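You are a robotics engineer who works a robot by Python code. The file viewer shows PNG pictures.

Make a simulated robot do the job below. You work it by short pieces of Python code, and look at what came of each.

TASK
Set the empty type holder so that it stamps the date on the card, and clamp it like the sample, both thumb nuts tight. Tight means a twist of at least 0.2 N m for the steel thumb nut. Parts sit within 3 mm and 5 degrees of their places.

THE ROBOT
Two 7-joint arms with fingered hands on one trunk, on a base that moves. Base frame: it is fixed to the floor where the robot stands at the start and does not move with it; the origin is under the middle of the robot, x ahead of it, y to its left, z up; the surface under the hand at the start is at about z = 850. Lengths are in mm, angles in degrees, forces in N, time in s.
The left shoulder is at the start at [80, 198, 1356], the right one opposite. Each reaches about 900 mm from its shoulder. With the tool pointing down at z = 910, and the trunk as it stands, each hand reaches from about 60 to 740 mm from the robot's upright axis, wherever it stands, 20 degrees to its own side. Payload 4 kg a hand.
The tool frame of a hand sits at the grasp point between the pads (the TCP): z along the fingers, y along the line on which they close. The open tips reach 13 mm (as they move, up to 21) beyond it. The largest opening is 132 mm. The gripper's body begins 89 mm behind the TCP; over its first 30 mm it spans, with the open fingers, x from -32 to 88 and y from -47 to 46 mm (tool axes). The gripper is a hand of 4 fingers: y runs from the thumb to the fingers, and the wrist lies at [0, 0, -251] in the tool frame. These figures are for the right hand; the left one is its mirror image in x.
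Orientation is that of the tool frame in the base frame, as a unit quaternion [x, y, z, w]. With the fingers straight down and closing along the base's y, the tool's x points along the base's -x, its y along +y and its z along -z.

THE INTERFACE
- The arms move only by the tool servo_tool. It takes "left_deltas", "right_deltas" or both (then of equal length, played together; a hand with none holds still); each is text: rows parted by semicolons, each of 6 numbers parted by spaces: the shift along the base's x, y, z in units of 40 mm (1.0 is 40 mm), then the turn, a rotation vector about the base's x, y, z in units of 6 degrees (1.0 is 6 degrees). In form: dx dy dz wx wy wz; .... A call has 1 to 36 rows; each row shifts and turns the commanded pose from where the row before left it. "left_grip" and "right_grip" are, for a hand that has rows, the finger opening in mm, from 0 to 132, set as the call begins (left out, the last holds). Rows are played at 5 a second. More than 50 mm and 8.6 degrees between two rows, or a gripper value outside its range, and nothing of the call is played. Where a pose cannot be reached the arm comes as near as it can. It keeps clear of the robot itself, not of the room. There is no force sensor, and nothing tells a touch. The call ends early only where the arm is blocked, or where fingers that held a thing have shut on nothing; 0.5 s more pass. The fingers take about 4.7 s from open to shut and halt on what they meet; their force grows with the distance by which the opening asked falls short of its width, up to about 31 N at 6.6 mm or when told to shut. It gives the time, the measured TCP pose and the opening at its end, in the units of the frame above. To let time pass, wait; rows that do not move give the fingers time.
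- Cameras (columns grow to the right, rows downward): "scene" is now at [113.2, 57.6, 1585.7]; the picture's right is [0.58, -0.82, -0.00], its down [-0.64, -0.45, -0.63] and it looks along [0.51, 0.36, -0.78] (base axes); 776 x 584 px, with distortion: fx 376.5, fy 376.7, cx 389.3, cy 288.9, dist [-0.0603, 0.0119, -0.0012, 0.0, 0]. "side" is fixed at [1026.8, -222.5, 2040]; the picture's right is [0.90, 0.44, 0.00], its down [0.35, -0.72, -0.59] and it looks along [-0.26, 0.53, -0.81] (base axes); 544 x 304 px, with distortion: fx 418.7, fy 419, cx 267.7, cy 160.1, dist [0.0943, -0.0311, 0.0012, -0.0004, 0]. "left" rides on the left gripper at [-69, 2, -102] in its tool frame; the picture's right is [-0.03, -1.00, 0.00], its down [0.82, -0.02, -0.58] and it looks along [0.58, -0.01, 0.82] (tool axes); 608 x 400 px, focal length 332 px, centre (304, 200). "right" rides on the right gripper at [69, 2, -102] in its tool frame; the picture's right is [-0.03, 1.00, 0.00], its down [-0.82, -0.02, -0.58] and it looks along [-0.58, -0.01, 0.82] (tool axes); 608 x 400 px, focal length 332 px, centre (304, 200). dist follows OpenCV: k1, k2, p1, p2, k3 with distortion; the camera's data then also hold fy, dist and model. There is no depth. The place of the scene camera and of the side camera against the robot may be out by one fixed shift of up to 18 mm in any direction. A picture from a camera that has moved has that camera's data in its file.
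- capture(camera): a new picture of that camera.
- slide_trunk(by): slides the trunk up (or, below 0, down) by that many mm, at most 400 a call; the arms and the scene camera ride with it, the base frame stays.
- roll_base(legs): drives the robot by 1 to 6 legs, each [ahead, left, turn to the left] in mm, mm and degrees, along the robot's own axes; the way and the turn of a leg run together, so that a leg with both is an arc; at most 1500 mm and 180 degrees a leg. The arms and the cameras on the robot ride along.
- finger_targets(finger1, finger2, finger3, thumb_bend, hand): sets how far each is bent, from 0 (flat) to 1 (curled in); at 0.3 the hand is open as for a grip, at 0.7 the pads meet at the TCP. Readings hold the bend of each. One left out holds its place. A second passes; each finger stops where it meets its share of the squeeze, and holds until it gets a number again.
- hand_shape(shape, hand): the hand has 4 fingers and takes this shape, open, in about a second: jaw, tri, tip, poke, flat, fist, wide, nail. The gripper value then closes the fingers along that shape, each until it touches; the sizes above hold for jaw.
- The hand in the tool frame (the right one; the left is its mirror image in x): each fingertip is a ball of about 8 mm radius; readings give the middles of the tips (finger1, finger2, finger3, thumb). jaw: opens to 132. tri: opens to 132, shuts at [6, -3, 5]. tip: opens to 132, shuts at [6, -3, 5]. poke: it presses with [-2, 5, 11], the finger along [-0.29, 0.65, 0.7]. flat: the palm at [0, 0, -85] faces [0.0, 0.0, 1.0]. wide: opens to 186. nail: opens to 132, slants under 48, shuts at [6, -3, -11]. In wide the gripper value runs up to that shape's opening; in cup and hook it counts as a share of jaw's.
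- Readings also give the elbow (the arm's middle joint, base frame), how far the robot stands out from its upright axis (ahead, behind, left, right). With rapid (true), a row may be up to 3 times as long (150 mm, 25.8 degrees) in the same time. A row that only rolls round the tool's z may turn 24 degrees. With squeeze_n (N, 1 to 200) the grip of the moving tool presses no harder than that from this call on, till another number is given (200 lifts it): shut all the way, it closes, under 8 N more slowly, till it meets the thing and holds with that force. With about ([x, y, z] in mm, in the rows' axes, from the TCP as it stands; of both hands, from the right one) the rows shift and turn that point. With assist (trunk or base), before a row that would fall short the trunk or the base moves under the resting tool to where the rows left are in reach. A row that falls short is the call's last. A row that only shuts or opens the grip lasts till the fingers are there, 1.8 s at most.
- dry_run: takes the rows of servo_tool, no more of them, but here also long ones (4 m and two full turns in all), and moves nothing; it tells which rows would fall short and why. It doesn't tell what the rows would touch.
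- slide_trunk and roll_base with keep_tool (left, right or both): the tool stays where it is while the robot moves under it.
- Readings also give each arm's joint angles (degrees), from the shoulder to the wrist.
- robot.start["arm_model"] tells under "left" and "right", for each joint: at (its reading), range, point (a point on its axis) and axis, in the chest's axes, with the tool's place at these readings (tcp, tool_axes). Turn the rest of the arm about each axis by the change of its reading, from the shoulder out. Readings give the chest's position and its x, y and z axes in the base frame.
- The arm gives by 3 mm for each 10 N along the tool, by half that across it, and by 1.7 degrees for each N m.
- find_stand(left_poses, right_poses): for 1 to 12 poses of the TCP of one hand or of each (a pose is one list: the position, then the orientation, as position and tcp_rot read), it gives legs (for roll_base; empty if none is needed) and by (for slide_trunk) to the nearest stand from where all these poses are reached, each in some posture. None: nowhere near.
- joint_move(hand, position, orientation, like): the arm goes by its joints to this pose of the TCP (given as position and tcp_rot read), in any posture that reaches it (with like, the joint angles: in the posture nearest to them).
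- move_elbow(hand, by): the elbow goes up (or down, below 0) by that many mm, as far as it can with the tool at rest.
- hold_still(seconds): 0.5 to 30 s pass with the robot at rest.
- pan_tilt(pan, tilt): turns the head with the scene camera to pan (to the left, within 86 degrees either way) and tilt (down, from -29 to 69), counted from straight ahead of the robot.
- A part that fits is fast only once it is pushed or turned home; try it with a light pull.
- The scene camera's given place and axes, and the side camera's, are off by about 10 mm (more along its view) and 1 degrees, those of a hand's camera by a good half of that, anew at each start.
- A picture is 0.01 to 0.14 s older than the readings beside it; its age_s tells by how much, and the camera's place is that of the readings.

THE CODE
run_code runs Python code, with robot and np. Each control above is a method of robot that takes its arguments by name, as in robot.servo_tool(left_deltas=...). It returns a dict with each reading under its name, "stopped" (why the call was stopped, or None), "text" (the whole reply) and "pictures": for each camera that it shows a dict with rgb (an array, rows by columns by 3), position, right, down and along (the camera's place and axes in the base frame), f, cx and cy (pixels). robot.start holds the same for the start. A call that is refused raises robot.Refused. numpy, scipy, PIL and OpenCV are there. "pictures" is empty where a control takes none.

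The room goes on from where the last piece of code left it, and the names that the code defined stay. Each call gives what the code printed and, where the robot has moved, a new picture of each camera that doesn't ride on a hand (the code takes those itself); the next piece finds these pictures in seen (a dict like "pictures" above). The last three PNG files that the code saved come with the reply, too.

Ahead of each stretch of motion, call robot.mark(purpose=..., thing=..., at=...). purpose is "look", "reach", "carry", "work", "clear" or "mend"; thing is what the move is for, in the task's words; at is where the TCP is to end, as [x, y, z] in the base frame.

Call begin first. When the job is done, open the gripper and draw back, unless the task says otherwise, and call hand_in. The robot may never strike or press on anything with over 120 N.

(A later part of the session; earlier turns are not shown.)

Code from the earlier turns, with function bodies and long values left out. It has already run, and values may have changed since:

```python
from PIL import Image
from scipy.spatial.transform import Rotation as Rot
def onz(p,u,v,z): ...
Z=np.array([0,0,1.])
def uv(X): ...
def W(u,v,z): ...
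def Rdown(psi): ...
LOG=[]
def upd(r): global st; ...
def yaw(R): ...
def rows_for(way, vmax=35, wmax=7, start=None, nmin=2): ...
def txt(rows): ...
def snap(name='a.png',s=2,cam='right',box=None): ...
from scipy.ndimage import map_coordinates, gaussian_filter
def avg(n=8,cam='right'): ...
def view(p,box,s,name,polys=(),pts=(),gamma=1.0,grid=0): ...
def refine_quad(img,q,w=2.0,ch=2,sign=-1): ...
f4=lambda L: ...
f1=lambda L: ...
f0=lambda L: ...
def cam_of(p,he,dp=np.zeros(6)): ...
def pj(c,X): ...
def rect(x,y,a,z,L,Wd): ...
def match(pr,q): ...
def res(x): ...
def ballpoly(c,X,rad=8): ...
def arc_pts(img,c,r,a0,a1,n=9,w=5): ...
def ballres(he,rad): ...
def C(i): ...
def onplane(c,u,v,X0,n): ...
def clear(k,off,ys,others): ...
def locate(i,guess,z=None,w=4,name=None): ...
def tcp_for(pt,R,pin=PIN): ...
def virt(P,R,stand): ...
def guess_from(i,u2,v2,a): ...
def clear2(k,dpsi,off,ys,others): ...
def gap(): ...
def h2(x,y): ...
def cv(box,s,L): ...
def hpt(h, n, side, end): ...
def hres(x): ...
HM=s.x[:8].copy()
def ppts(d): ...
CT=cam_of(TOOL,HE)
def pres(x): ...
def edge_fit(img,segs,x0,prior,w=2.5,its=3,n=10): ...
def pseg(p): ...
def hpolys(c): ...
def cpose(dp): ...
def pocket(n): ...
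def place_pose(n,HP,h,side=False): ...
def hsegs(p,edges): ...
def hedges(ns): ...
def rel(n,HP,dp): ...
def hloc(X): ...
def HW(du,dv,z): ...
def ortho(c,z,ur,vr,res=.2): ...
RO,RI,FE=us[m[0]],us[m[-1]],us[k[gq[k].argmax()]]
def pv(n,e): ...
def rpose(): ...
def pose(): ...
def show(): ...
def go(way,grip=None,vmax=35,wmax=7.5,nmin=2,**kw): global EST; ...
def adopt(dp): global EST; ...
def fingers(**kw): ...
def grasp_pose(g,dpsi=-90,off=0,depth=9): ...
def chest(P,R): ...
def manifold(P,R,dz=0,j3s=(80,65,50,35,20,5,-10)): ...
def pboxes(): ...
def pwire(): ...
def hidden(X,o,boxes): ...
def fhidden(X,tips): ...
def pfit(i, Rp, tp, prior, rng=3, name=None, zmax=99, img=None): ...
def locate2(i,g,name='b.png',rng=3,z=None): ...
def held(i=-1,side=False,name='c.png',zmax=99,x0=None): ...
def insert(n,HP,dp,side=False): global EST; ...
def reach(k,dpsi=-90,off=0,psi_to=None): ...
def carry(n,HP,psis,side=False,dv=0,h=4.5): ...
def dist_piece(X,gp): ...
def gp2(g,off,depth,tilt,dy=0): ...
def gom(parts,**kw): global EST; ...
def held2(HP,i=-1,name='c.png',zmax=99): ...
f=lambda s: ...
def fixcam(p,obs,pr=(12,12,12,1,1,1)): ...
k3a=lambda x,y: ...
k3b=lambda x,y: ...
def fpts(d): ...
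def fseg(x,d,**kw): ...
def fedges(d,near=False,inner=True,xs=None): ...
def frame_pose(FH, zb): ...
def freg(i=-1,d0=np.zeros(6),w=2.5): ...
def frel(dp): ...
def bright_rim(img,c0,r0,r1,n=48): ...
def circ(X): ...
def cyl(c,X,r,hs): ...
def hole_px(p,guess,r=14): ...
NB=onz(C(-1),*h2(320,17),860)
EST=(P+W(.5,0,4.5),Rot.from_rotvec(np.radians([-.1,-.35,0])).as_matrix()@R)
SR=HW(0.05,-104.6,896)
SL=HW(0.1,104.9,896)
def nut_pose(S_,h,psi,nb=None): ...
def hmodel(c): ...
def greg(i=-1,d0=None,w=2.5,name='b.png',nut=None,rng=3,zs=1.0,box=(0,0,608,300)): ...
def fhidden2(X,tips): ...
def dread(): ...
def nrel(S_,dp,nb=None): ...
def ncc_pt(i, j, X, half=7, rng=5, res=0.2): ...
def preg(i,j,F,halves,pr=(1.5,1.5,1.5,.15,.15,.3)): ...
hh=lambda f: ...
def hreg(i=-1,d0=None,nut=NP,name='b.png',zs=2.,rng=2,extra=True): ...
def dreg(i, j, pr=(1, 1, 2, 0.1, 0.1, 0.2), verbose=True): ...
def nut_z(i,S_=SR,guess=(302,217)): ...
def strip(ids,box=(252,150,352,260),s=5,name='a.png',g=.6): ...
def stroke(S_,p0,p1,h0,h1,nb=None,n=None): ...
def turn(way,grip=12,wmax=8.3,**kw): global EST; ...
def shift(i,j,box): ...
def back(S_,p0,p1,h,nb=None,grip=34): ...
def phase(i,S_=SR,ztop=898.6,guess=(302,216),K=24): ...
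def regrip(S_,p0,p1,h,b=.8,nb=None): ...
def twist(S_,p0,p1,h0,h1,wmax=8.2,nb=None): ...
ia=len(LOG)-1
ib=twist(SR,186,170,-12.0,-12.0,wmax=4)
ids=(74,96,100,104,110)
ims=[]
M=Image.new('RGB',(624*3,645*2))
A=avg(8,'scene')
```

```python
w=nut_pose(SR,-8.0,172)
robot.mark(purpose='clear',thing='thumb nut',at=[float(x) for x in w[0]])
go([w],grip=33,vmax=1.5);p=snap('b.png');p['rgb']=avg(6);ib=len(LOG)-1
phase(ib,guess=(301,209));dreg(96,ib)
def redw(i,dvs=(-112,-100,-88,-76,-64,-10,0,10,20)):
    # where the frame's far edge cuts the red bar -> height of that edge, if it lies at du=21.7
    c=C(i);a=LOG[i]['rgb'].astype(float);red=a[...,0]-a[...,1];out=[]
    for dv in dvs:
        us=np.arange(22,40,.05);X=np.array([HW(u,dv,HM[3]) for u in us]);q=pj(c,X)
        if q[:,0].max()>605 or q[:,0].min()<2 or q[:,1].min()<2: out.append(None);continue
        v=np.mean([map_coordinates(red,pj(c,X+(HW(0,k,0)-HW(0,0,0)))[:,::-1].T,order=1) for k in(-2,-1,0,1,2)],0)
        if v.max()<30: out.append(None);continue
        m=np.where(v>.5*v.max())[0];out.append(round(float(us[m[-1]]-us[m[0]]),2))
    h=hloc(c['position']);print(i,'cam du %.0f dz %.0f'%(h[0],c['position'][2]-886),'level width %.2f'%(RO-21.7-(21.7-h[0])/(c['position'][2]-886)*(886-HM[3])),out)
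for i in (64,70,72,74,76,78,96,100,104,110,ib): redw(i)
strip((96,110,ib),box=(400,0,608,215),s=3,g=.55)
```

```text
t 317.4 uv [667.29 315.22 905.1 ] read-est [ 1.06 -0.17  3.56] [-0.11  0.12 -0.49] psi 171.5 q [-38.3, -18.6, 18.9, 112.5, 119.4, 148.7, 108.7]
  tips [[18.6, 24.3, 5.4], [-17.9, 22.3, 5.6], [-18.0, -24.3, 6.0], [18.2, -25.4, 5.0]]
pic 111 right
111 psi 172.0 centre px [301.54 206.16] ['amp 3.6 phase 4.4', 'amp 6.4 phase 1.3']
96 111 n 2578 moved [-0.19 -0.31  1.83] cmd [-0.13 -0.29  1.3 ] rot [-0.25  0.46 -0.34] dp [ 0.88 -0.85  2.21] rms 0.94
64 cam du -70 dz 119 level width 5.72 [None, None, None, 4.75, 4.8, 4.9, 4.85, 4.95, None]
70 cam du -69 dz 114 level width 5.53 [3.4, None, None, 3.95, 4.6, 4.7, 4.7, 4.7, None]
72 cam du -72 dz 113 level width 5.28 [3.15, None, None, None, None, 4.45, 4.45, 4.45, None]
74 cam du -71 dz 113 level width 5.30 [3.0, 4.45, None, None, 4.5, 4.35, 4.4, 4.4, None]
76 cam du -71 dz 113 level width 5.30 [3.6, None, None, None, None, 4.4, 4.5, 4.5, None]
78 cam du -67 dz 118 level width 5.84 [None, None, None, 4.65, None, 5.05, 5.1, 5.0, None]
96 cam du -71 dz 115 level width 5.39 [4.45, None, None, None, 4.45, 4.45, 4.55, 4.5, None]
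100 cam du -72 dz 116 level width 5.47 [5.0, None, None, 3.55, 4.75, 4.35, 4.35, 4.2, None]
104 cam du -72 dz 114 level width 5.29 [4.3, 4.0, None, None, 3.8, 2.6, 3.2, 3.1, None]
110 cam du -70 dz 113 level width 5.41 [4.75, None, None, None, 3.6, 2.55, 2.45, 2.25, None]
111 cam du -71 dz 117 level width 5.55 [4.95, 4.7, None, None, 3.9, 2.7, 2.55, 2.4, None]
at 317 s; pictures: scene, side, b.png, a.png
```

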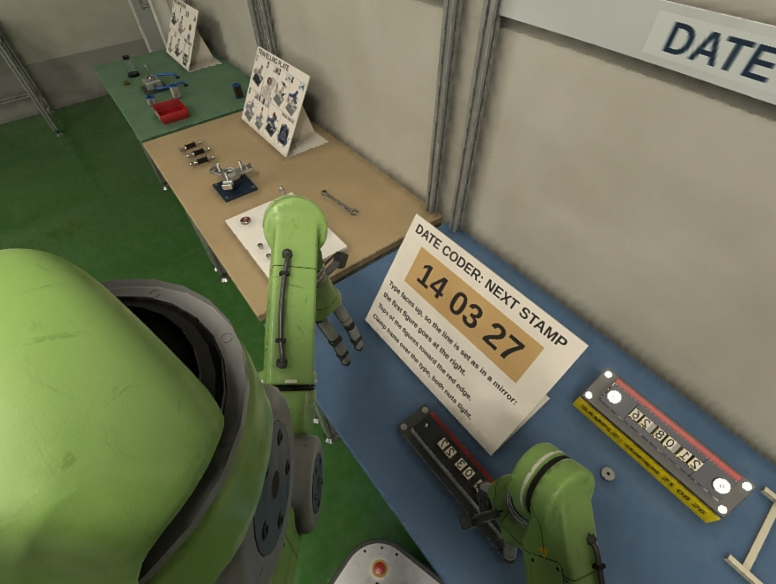

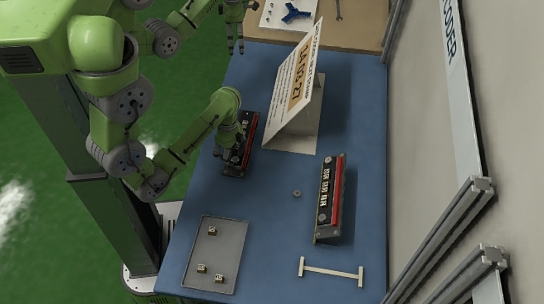

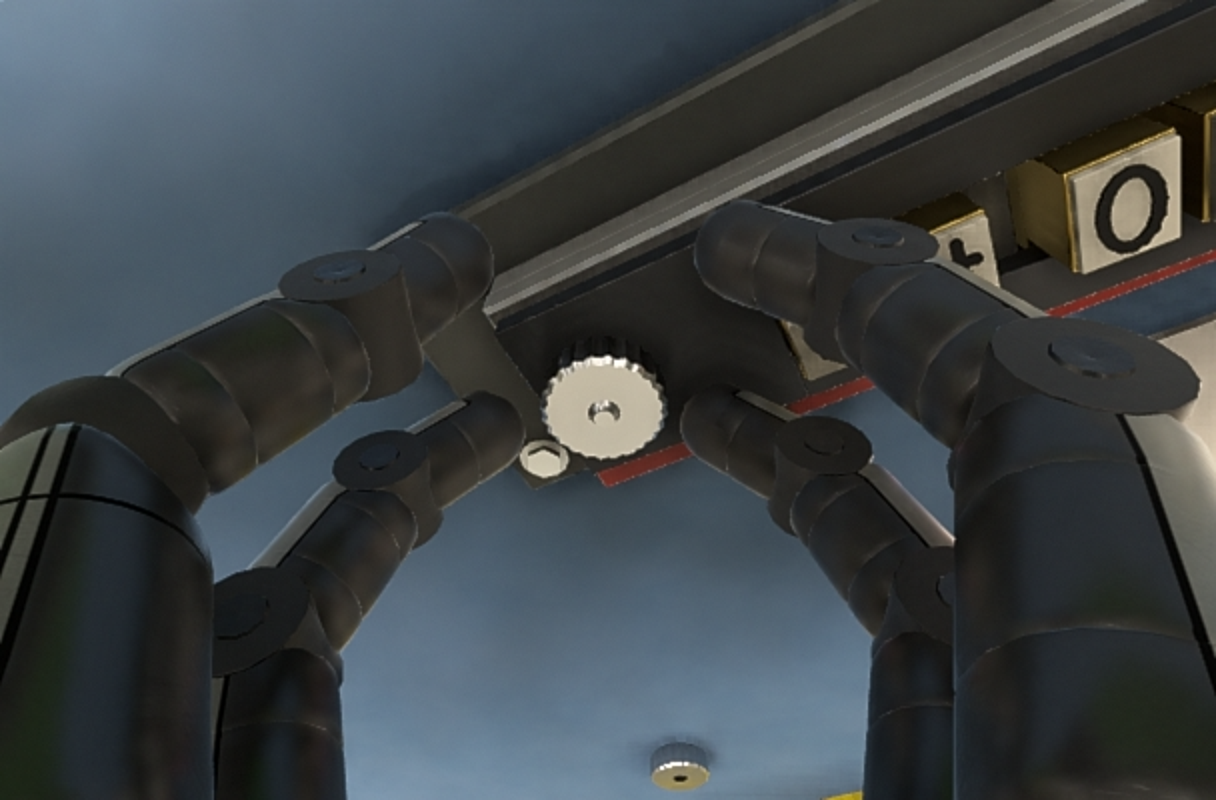

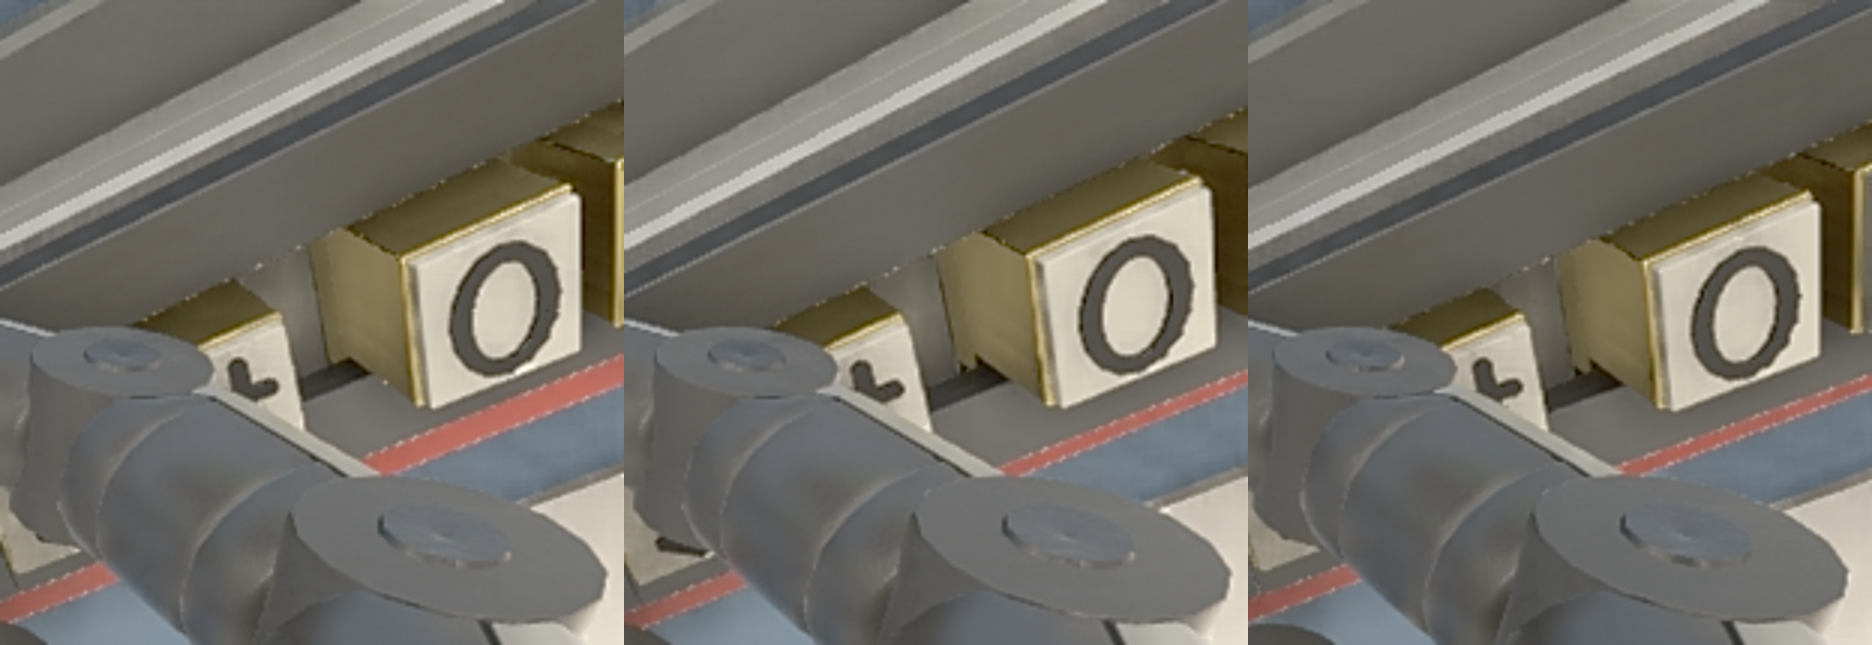

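```python
pts=np.array([W(1020,105,925),W(1020,315,925)])
for i,p in enumerate(LOG):
    if p.get('cam','right')!='right' or 'P' not in p: continue
    c=C(i);q=pj(c,pts);d=(pts-c['position'])@c['along']
    vis=[(k,int(np.linalg.norm(pts[k]-c['position'])),np.round(q[k])) for k in range(2) if d[k]>0 and 0<q[k,0]<608 and 0<q[k,1]<400]
    if vis: print(i,uv(c['position']),round(yaw(p['R'])),vis)
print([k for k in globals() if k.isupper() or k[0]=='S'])
```

```text
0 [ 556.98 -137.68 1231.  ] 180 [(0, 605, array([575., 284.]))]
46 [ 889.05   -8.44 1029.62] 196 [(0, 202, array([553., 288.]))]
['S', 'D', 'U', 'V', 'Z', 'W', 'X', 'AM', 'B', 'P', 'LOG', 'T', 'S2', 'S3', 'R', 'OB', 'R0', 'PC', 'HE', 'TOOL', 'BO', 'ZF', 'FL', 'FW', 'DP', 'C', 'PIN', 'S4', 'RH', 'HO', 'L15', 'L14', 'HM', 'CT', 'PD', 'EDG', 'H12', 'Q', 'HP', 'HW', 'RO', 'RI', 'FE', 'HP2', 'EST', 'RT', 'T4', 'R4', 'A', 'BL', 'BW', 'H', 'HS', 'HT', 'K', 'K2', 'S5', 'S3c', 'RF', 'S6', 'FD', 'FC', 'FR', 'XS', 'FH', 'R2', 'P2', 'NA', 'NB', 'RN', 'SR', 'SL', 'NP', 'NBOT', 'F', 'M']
at 317 s; pictures: none, as the robot has not moved
```

```python
view(LOG[46],(0,0,608,400),2,'a.png',gamma=.7)
view(LOG[46],(490,220,608,340),10,'b.png',gamma=.7)
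```

```text
at 317 s; pictures: a.png, b.png
```

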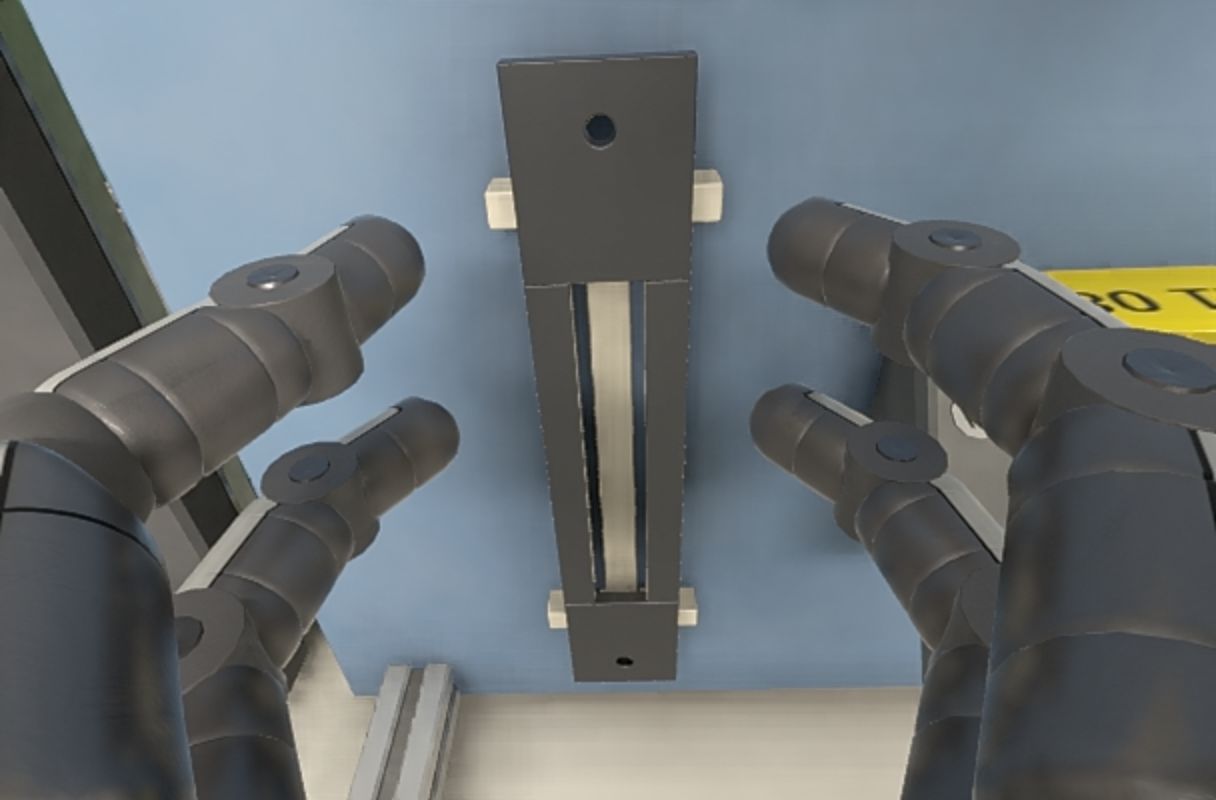

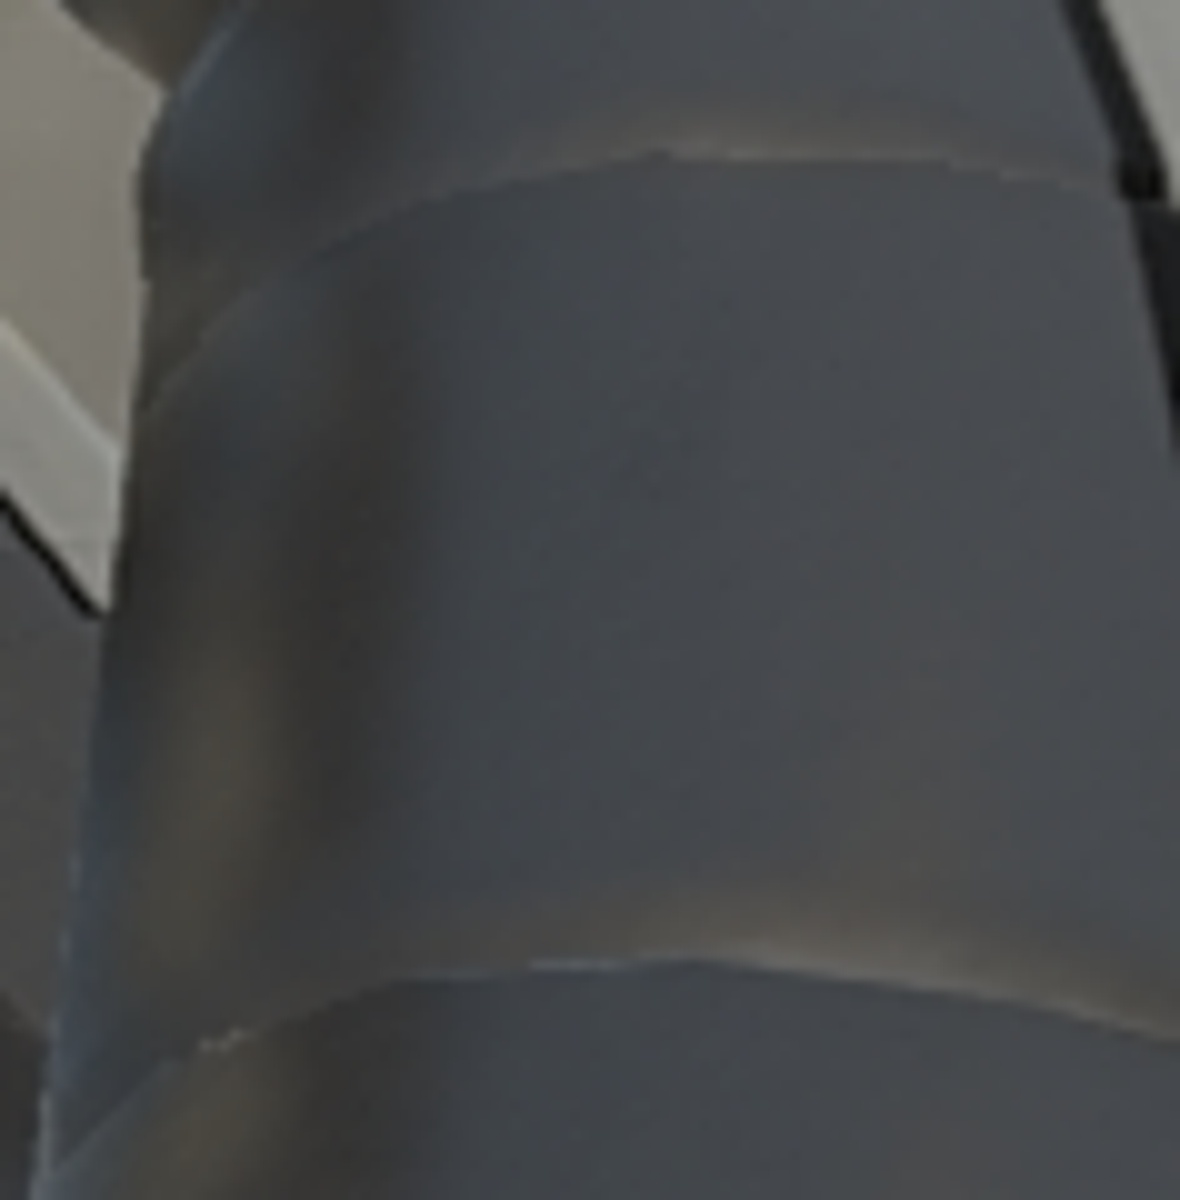

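```python
EST=(EST[0]+2.2*Z,Rot.from_rotvec([0,0,np.radians(-.4)]).as_matrix()@EST[1])
PINN=np.array([18.0,0,5]);R=Rdown(231)
hov=tcp_for(NB+66*Z,R,PINN);P0,R0_=pose()
print(uv(hov))
robot.mark(purpose='reach',thing='second thumb nut',at=[float(x) for x in tcp_for(NB-3.5*Z,R,PINN)])
gom([([(P0+14*Z,R0_),(P0+30*Z+W(12,-4,0),Rdown(175)),(P0*.7+hov*.3+28*Z,Rdown(190)),(P0*.3+hov*.7+22*Z,Rdown(214)),(hov,R)],26,7)],right_grip=38)
p=snap('a.png');p['rgb']=avg(10)
```

```text
[917.32 242.46 931.  ]
t 320.3 uv [917.39 244.17 931.6 ] read-est [0.08 1.71 0.6 ] [ 0.15 -0.05  0.08] psi 231.1 q [-4.3, 2.1, 35.2, 72.4, 125.3, 141.1, 21.0]
  tips [[18.0, 26.6, 4.2], [-17.4, 27.0, 5.0], [-18.1, -26.5, 4.9], [18.2, -27.9, 5.2]]
pic 112 right
at 320 s; pictures: scene, side, a.png
```

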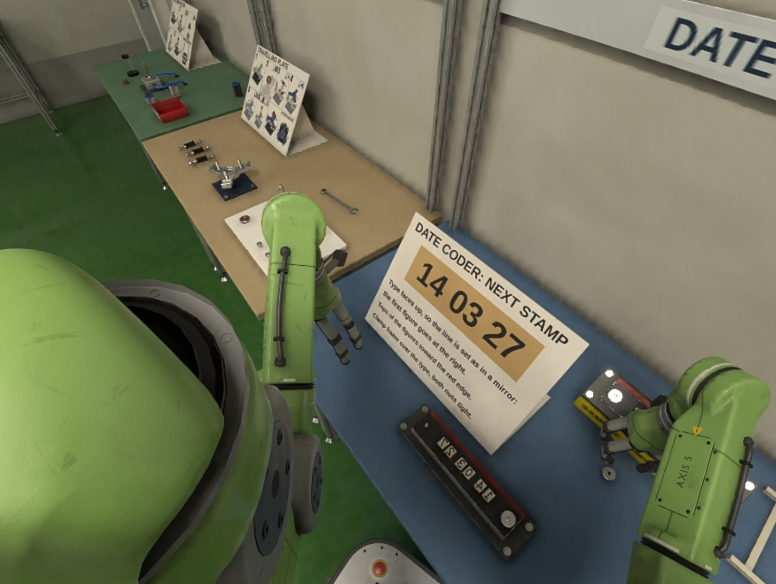

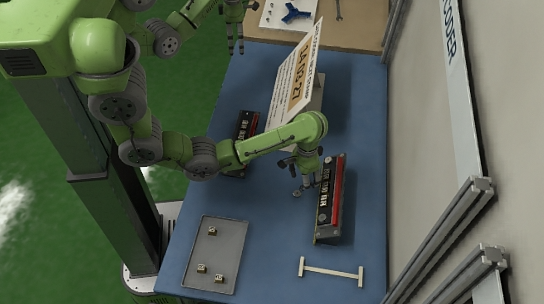

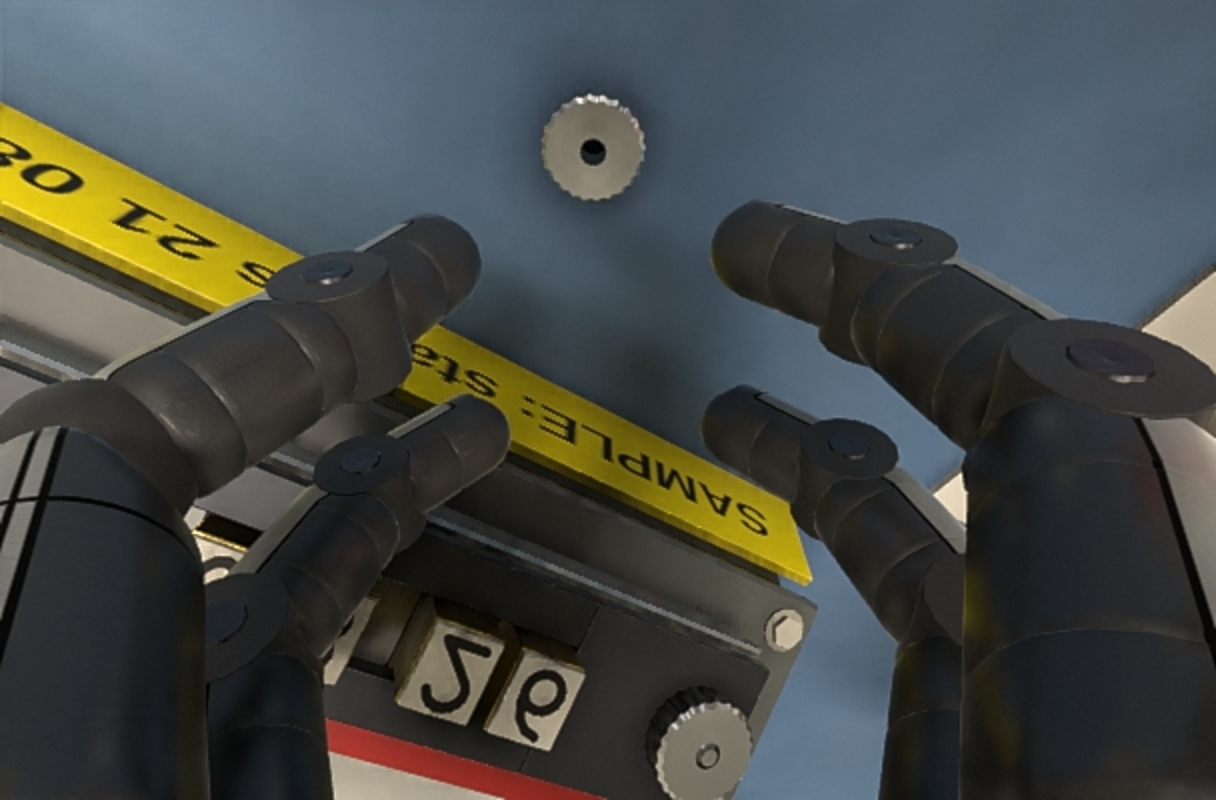

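```python
view(LOG[112],(305,325,395,400),14,'a.png',gamma=.7)
view(LOG[112],(150,230,420,400),6,'b.png',gamma=.55)
A=avg(10,'scene');view(A,(390,395,545,570),7,'c.png',gamma=.6)
```

```text
at 320 s; pictures: a.png, b.png, c.png
```

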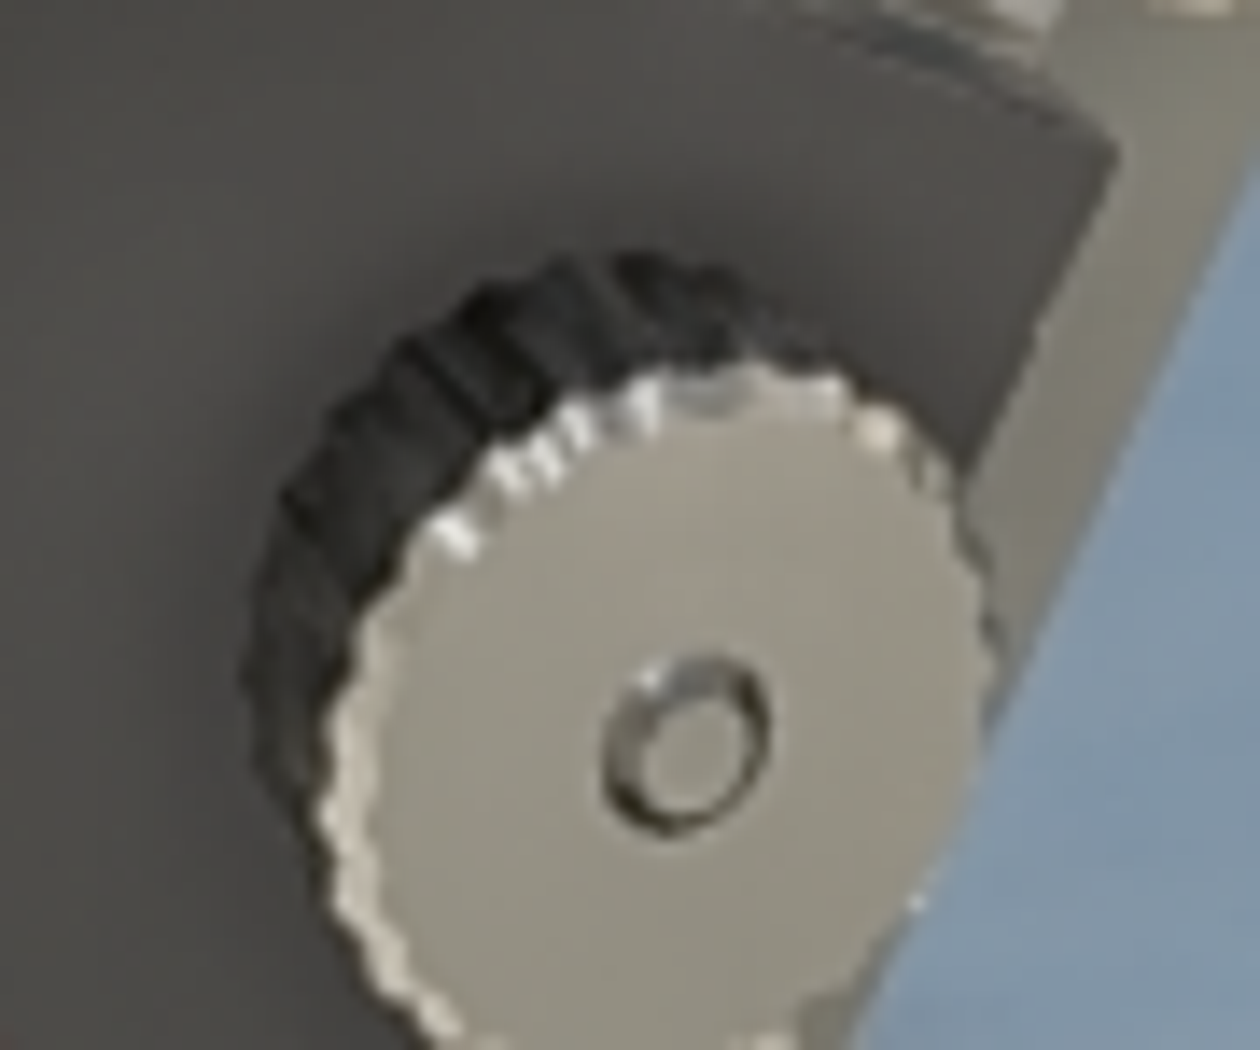

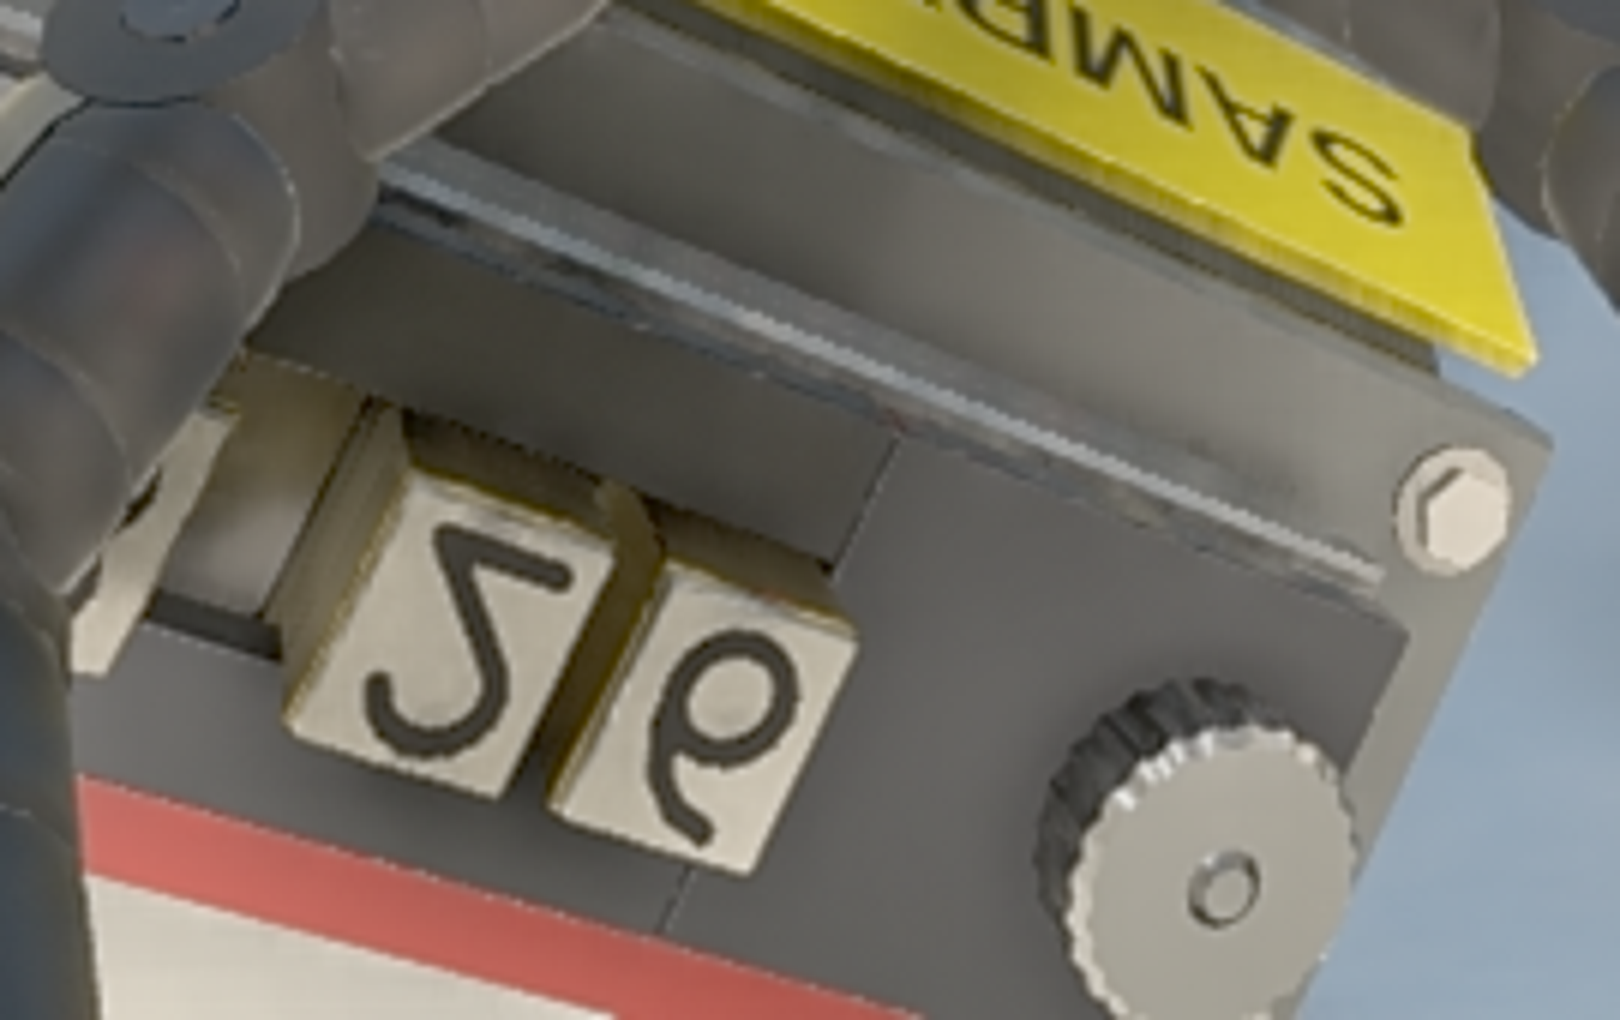

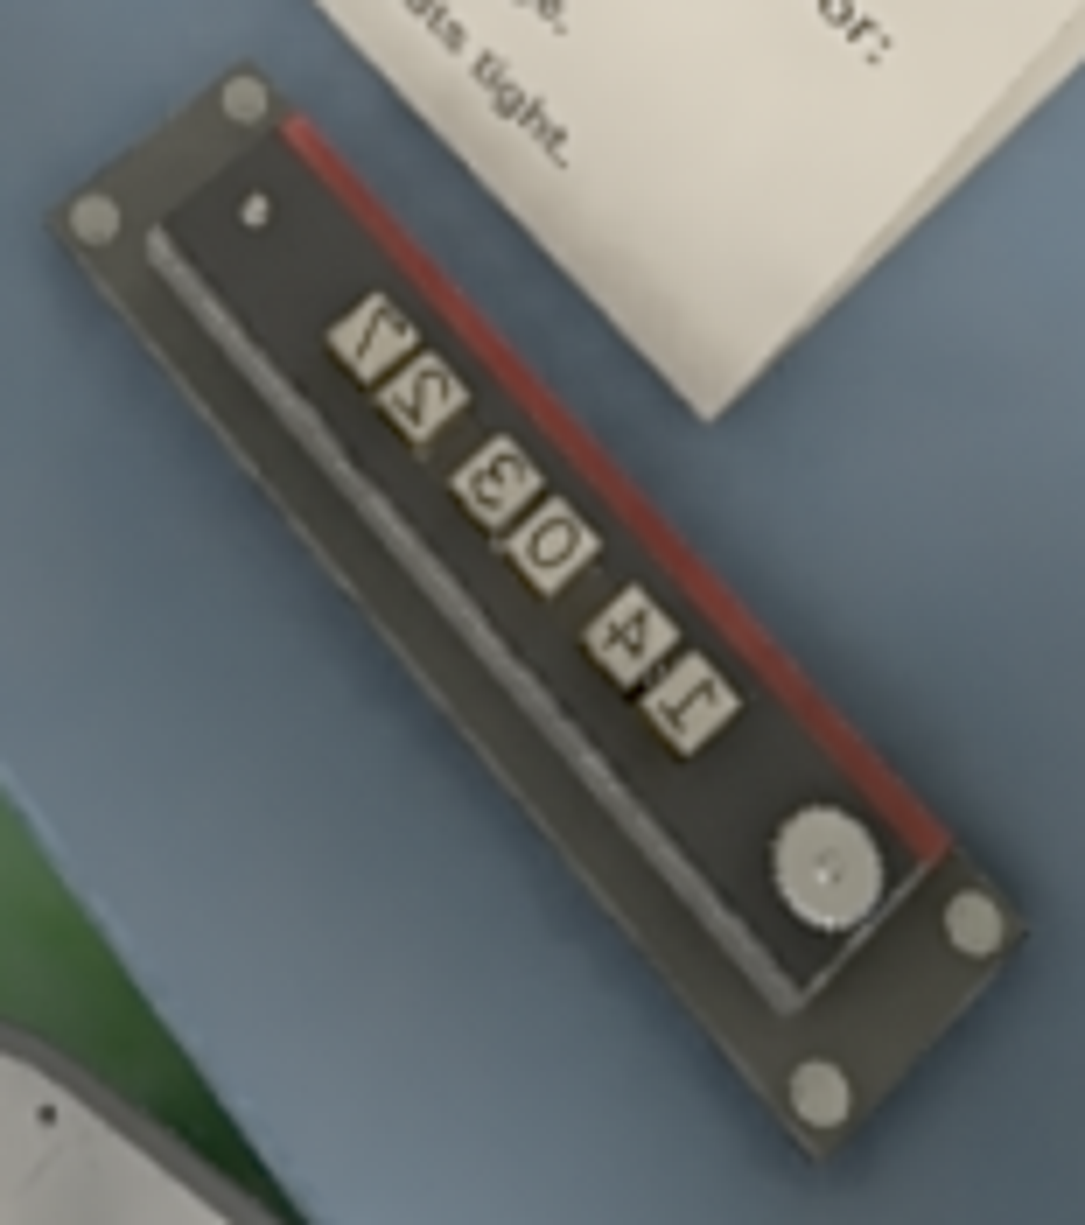

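```python
q,wd=hole_px(LOG[112],(296,75));X=onz(C(112),*q,860);print(q,wd,uv(X),uv(NB))
# size check for the height
g=LOG[112]['rgb'][...,0];m=(g[40:110,260:335]>95).astype(np.uint8);from scipy.ndimage import binary_fill_holes
m=binary_fill_holes(m);print('width px',m.sum(1).max(),'model',np.ptp(cyl(C(112),X,12.5,[1.3])[0][:,0]))
NB2=X;R=Rdown(231);T_=tcp_for(NB2-3.5*Z,R,PINN)
robot.mark(purpose='reach',thing='second thumb nut',at=[float(x) for x in T_])
gom([([(T_+14*Z,R)],22,7),([(T_,R)],6,7)])
p=snap(None);p['rgb']=avg(4)
q,wd=hole_px(p,(297,128));print(q,wd,uv(onz(C(-1),*q,860)-NB2))
view(p,(200,60,400,200),6,'a.png',gamma=.7,polys=cyl(C(-1),NB2,12.5,[1.3]),pts=pj(CT,[[18,27,5],[18,-27,5],[18,0,5],[18,0,2]]))
```

```text
[296.09  75.58] 12.75 [903.85 231.39 860.  ] [902.55 232.17 860.  ]
width px 52 model 50.203782757933254
t 322.1 uv [919.34 242.26 863.7 ] read-est [0.73 0.56 2.2 ] [ 0.25 -0.26 -0.18] psi 230.8 q [-4.1, 6.0, 23.5, 70.7, 136.8, 124.0, 32.5]
  tips [[18.0, 26.6, 4.2], [-17.4, 27.0, 5.0], [-18.1, -26.5, 4.9], [18.2, -27.9, 5.2]]
pic 113 right
[298.36 128.32] 19.25 [-1.84 -0.53  0.  ]
at 322 s; pictures: scene, side, a.png
```

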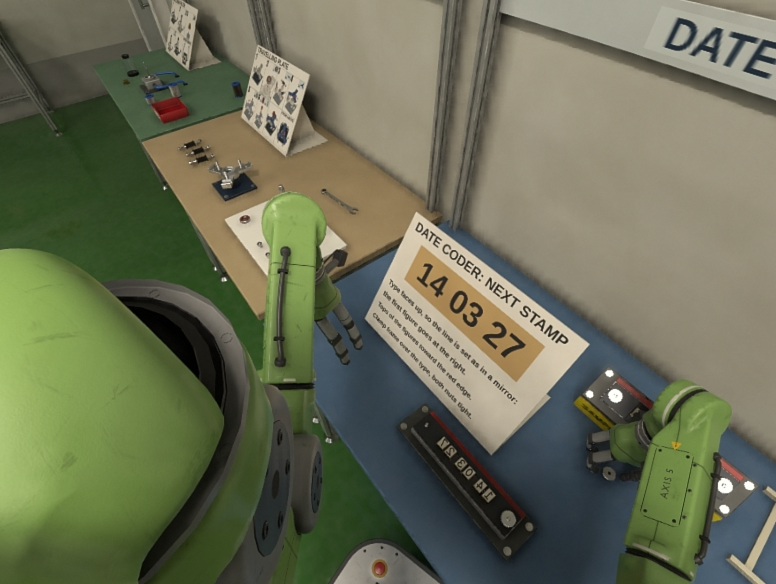

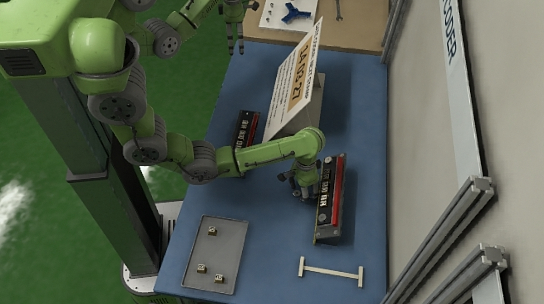

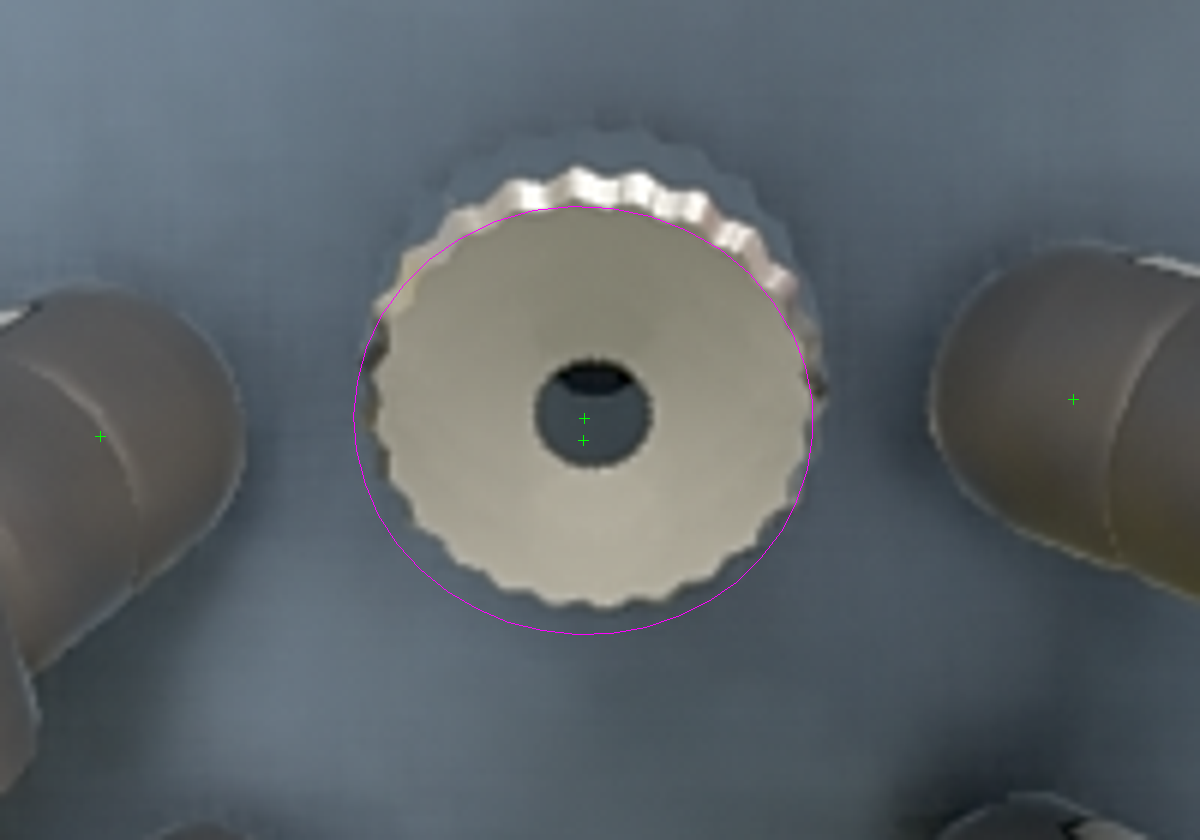

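```python
P,R=pose();d=R@np.array([1.0,.5,-.3])
rows=[np.r_[d/40,0,0,0]]+[np.zeros(6)]*3
r=upd(robot.servo_tool(right_deltas=txt(rows),right_grip=17,squeeze_n=16));EST=(P+d,R);show();print(r['right_gripper_width'])
n0=len(LOG)
for k in range(3): p=snap(None);print(hole_px(p,(297,130)))
strip(range(n0,n0+3),box=(200,70,400,260),s=3)
```

```text
t 323.6 uv [918.21 241.96 865.3 ] read-est [0.71 0.43 3.5 ] [ 0.25 -0.26 -0.18] psi 230.8 q [-4.1, 5.6, 23.5, 71.0, 136.8, 124.0, 32.5]
  tips [[19.3, 18.0, 4.0], [-17.5, 6.1, 0.1], [-18.0, -5.6, -0.6], [17.5, -18.4, 4.3]]
21.4
pic 114 right
(array([296.87, 132.47]), np.float64(19.0))
pic 115 right
(array([296.87, 132.47]), np.float64(19.0))
pic 116 right
(array([296.87, 132.47]), np.float64(19.0))
at 324 s; pictures: scene, side, a.png
```

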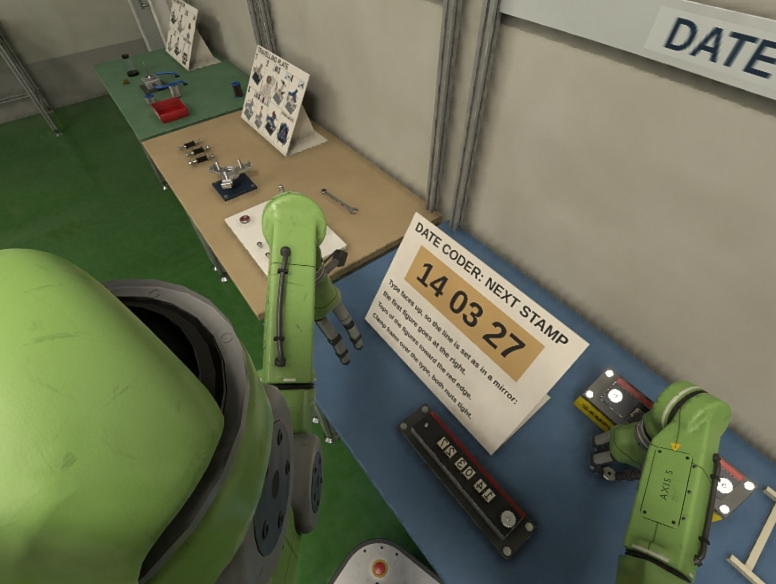

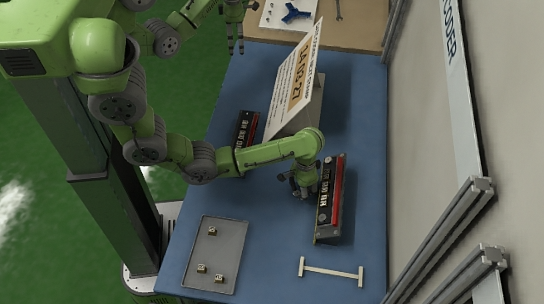

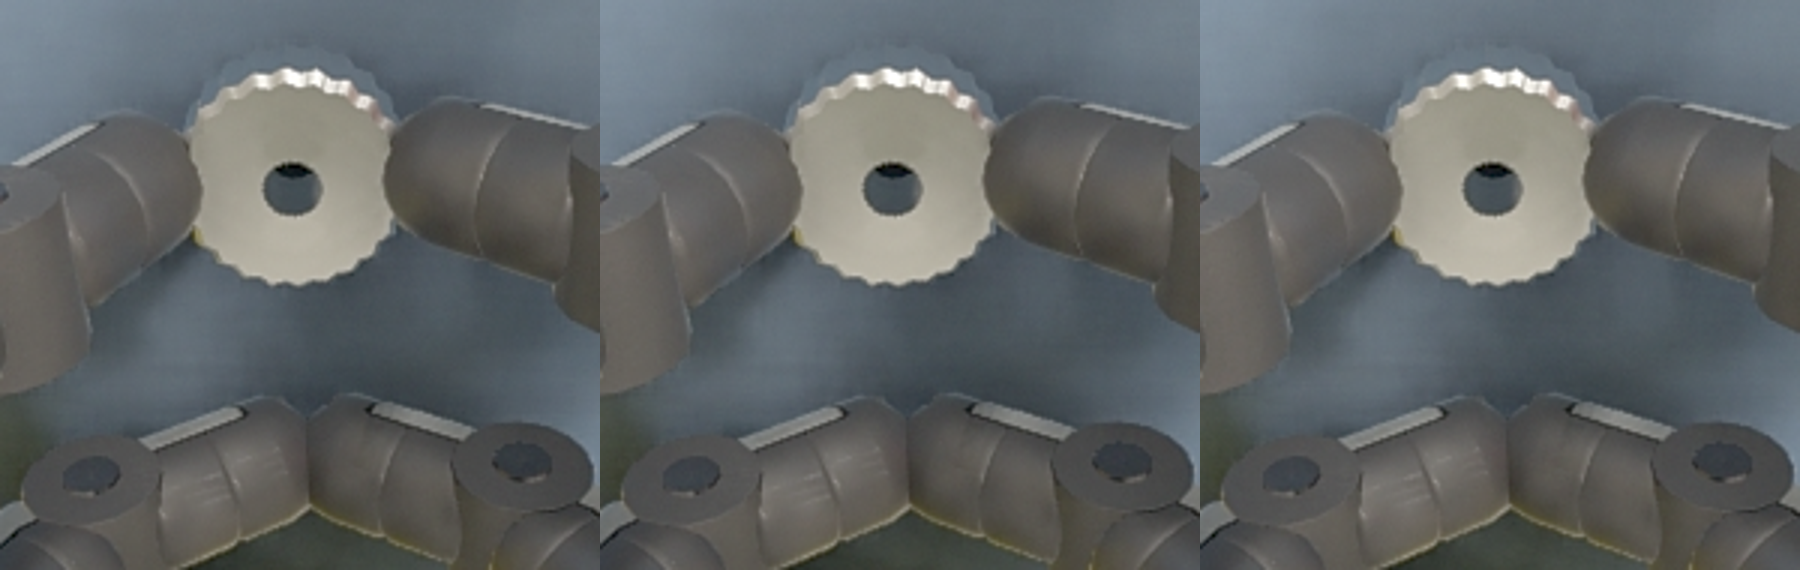

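```python
NP2=np.array([17.9,0,2.6]);NB_=NP2+[0,0,10]
SL2=np.r_[SL[:2],898.];SR2=np.r_[SR[:2],898.]
P0,R0_=pose()
def np_(u,v,z,psi): R=Rdown(psi);return W(u,v,z)-R@NB_,R
Pe,Re=nut_pose(SL2,24,420,NB_);Pe=Pe-10*Re[:,0]
n0=uv(NB2);print(uv(SL2))
way=[np_(n0[0]-8,n0[1]+3,893,234),np_(860,252,925,258),np_(790,285,940,290),np_(725,335,942,322),np_(688,400,940,358),np_(674,465,932,398),(Pe,Re)]
robot.mark(purpose='carry',thing='second thumb nut',at=[float(x) for x in nut_pose(SL2,-7,420,NB_)[0]])
rows=[np.r_[0,0,4/40,0,0,0],np.r_[0,0,8/40,0,0,0],np.r_[0,0,8/40,0,0,0]]+rows_for(way,26,8.2,start=(P0+20*Z,R0_))
t=robot.dry_run(right_deltas=txt(rows))['text'];print(len(rows),t)
assert 'every row is in reach' in t
r=upd(robot.servo_tool(right_deltas=txt(rows)))
if not r.get('stopped'): EST=(Pe,Re)
show();p=snap('a.png');p['rgb']=avg(6);print(hole_px(p,(297,130)))
```

```text
[681.53 517.5  898.  ]
28 every row is in reach
right fingertips at the last pose, as now bent (base frame): [[523.0, 669.0, 933.0], [494.0, 644.0, 937.0], [485.0, 650.0, 937.0], [492.0, 687.0, 932.0]]
t 329.7 uv [662.77 498.98 936.5 ] read-est [1.34 0.82 1.9 ] [-0.21  0.14  0.1 ] psi 60.1 q [-52.8, -7.2, 59.8, 50.8, 133.1, 130.1, -111.7]
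  tips [[19.3, 18.0, 4.0], [-17.5, 6.1, 0.1], [-18.0, -5.6, -0.6], [17.5, -18.4, 4.3]]
pic 117 right
(array([299.27, 131.98]), np.float64(14.0))
at 330 s; pictures: scene, side, a.png
```

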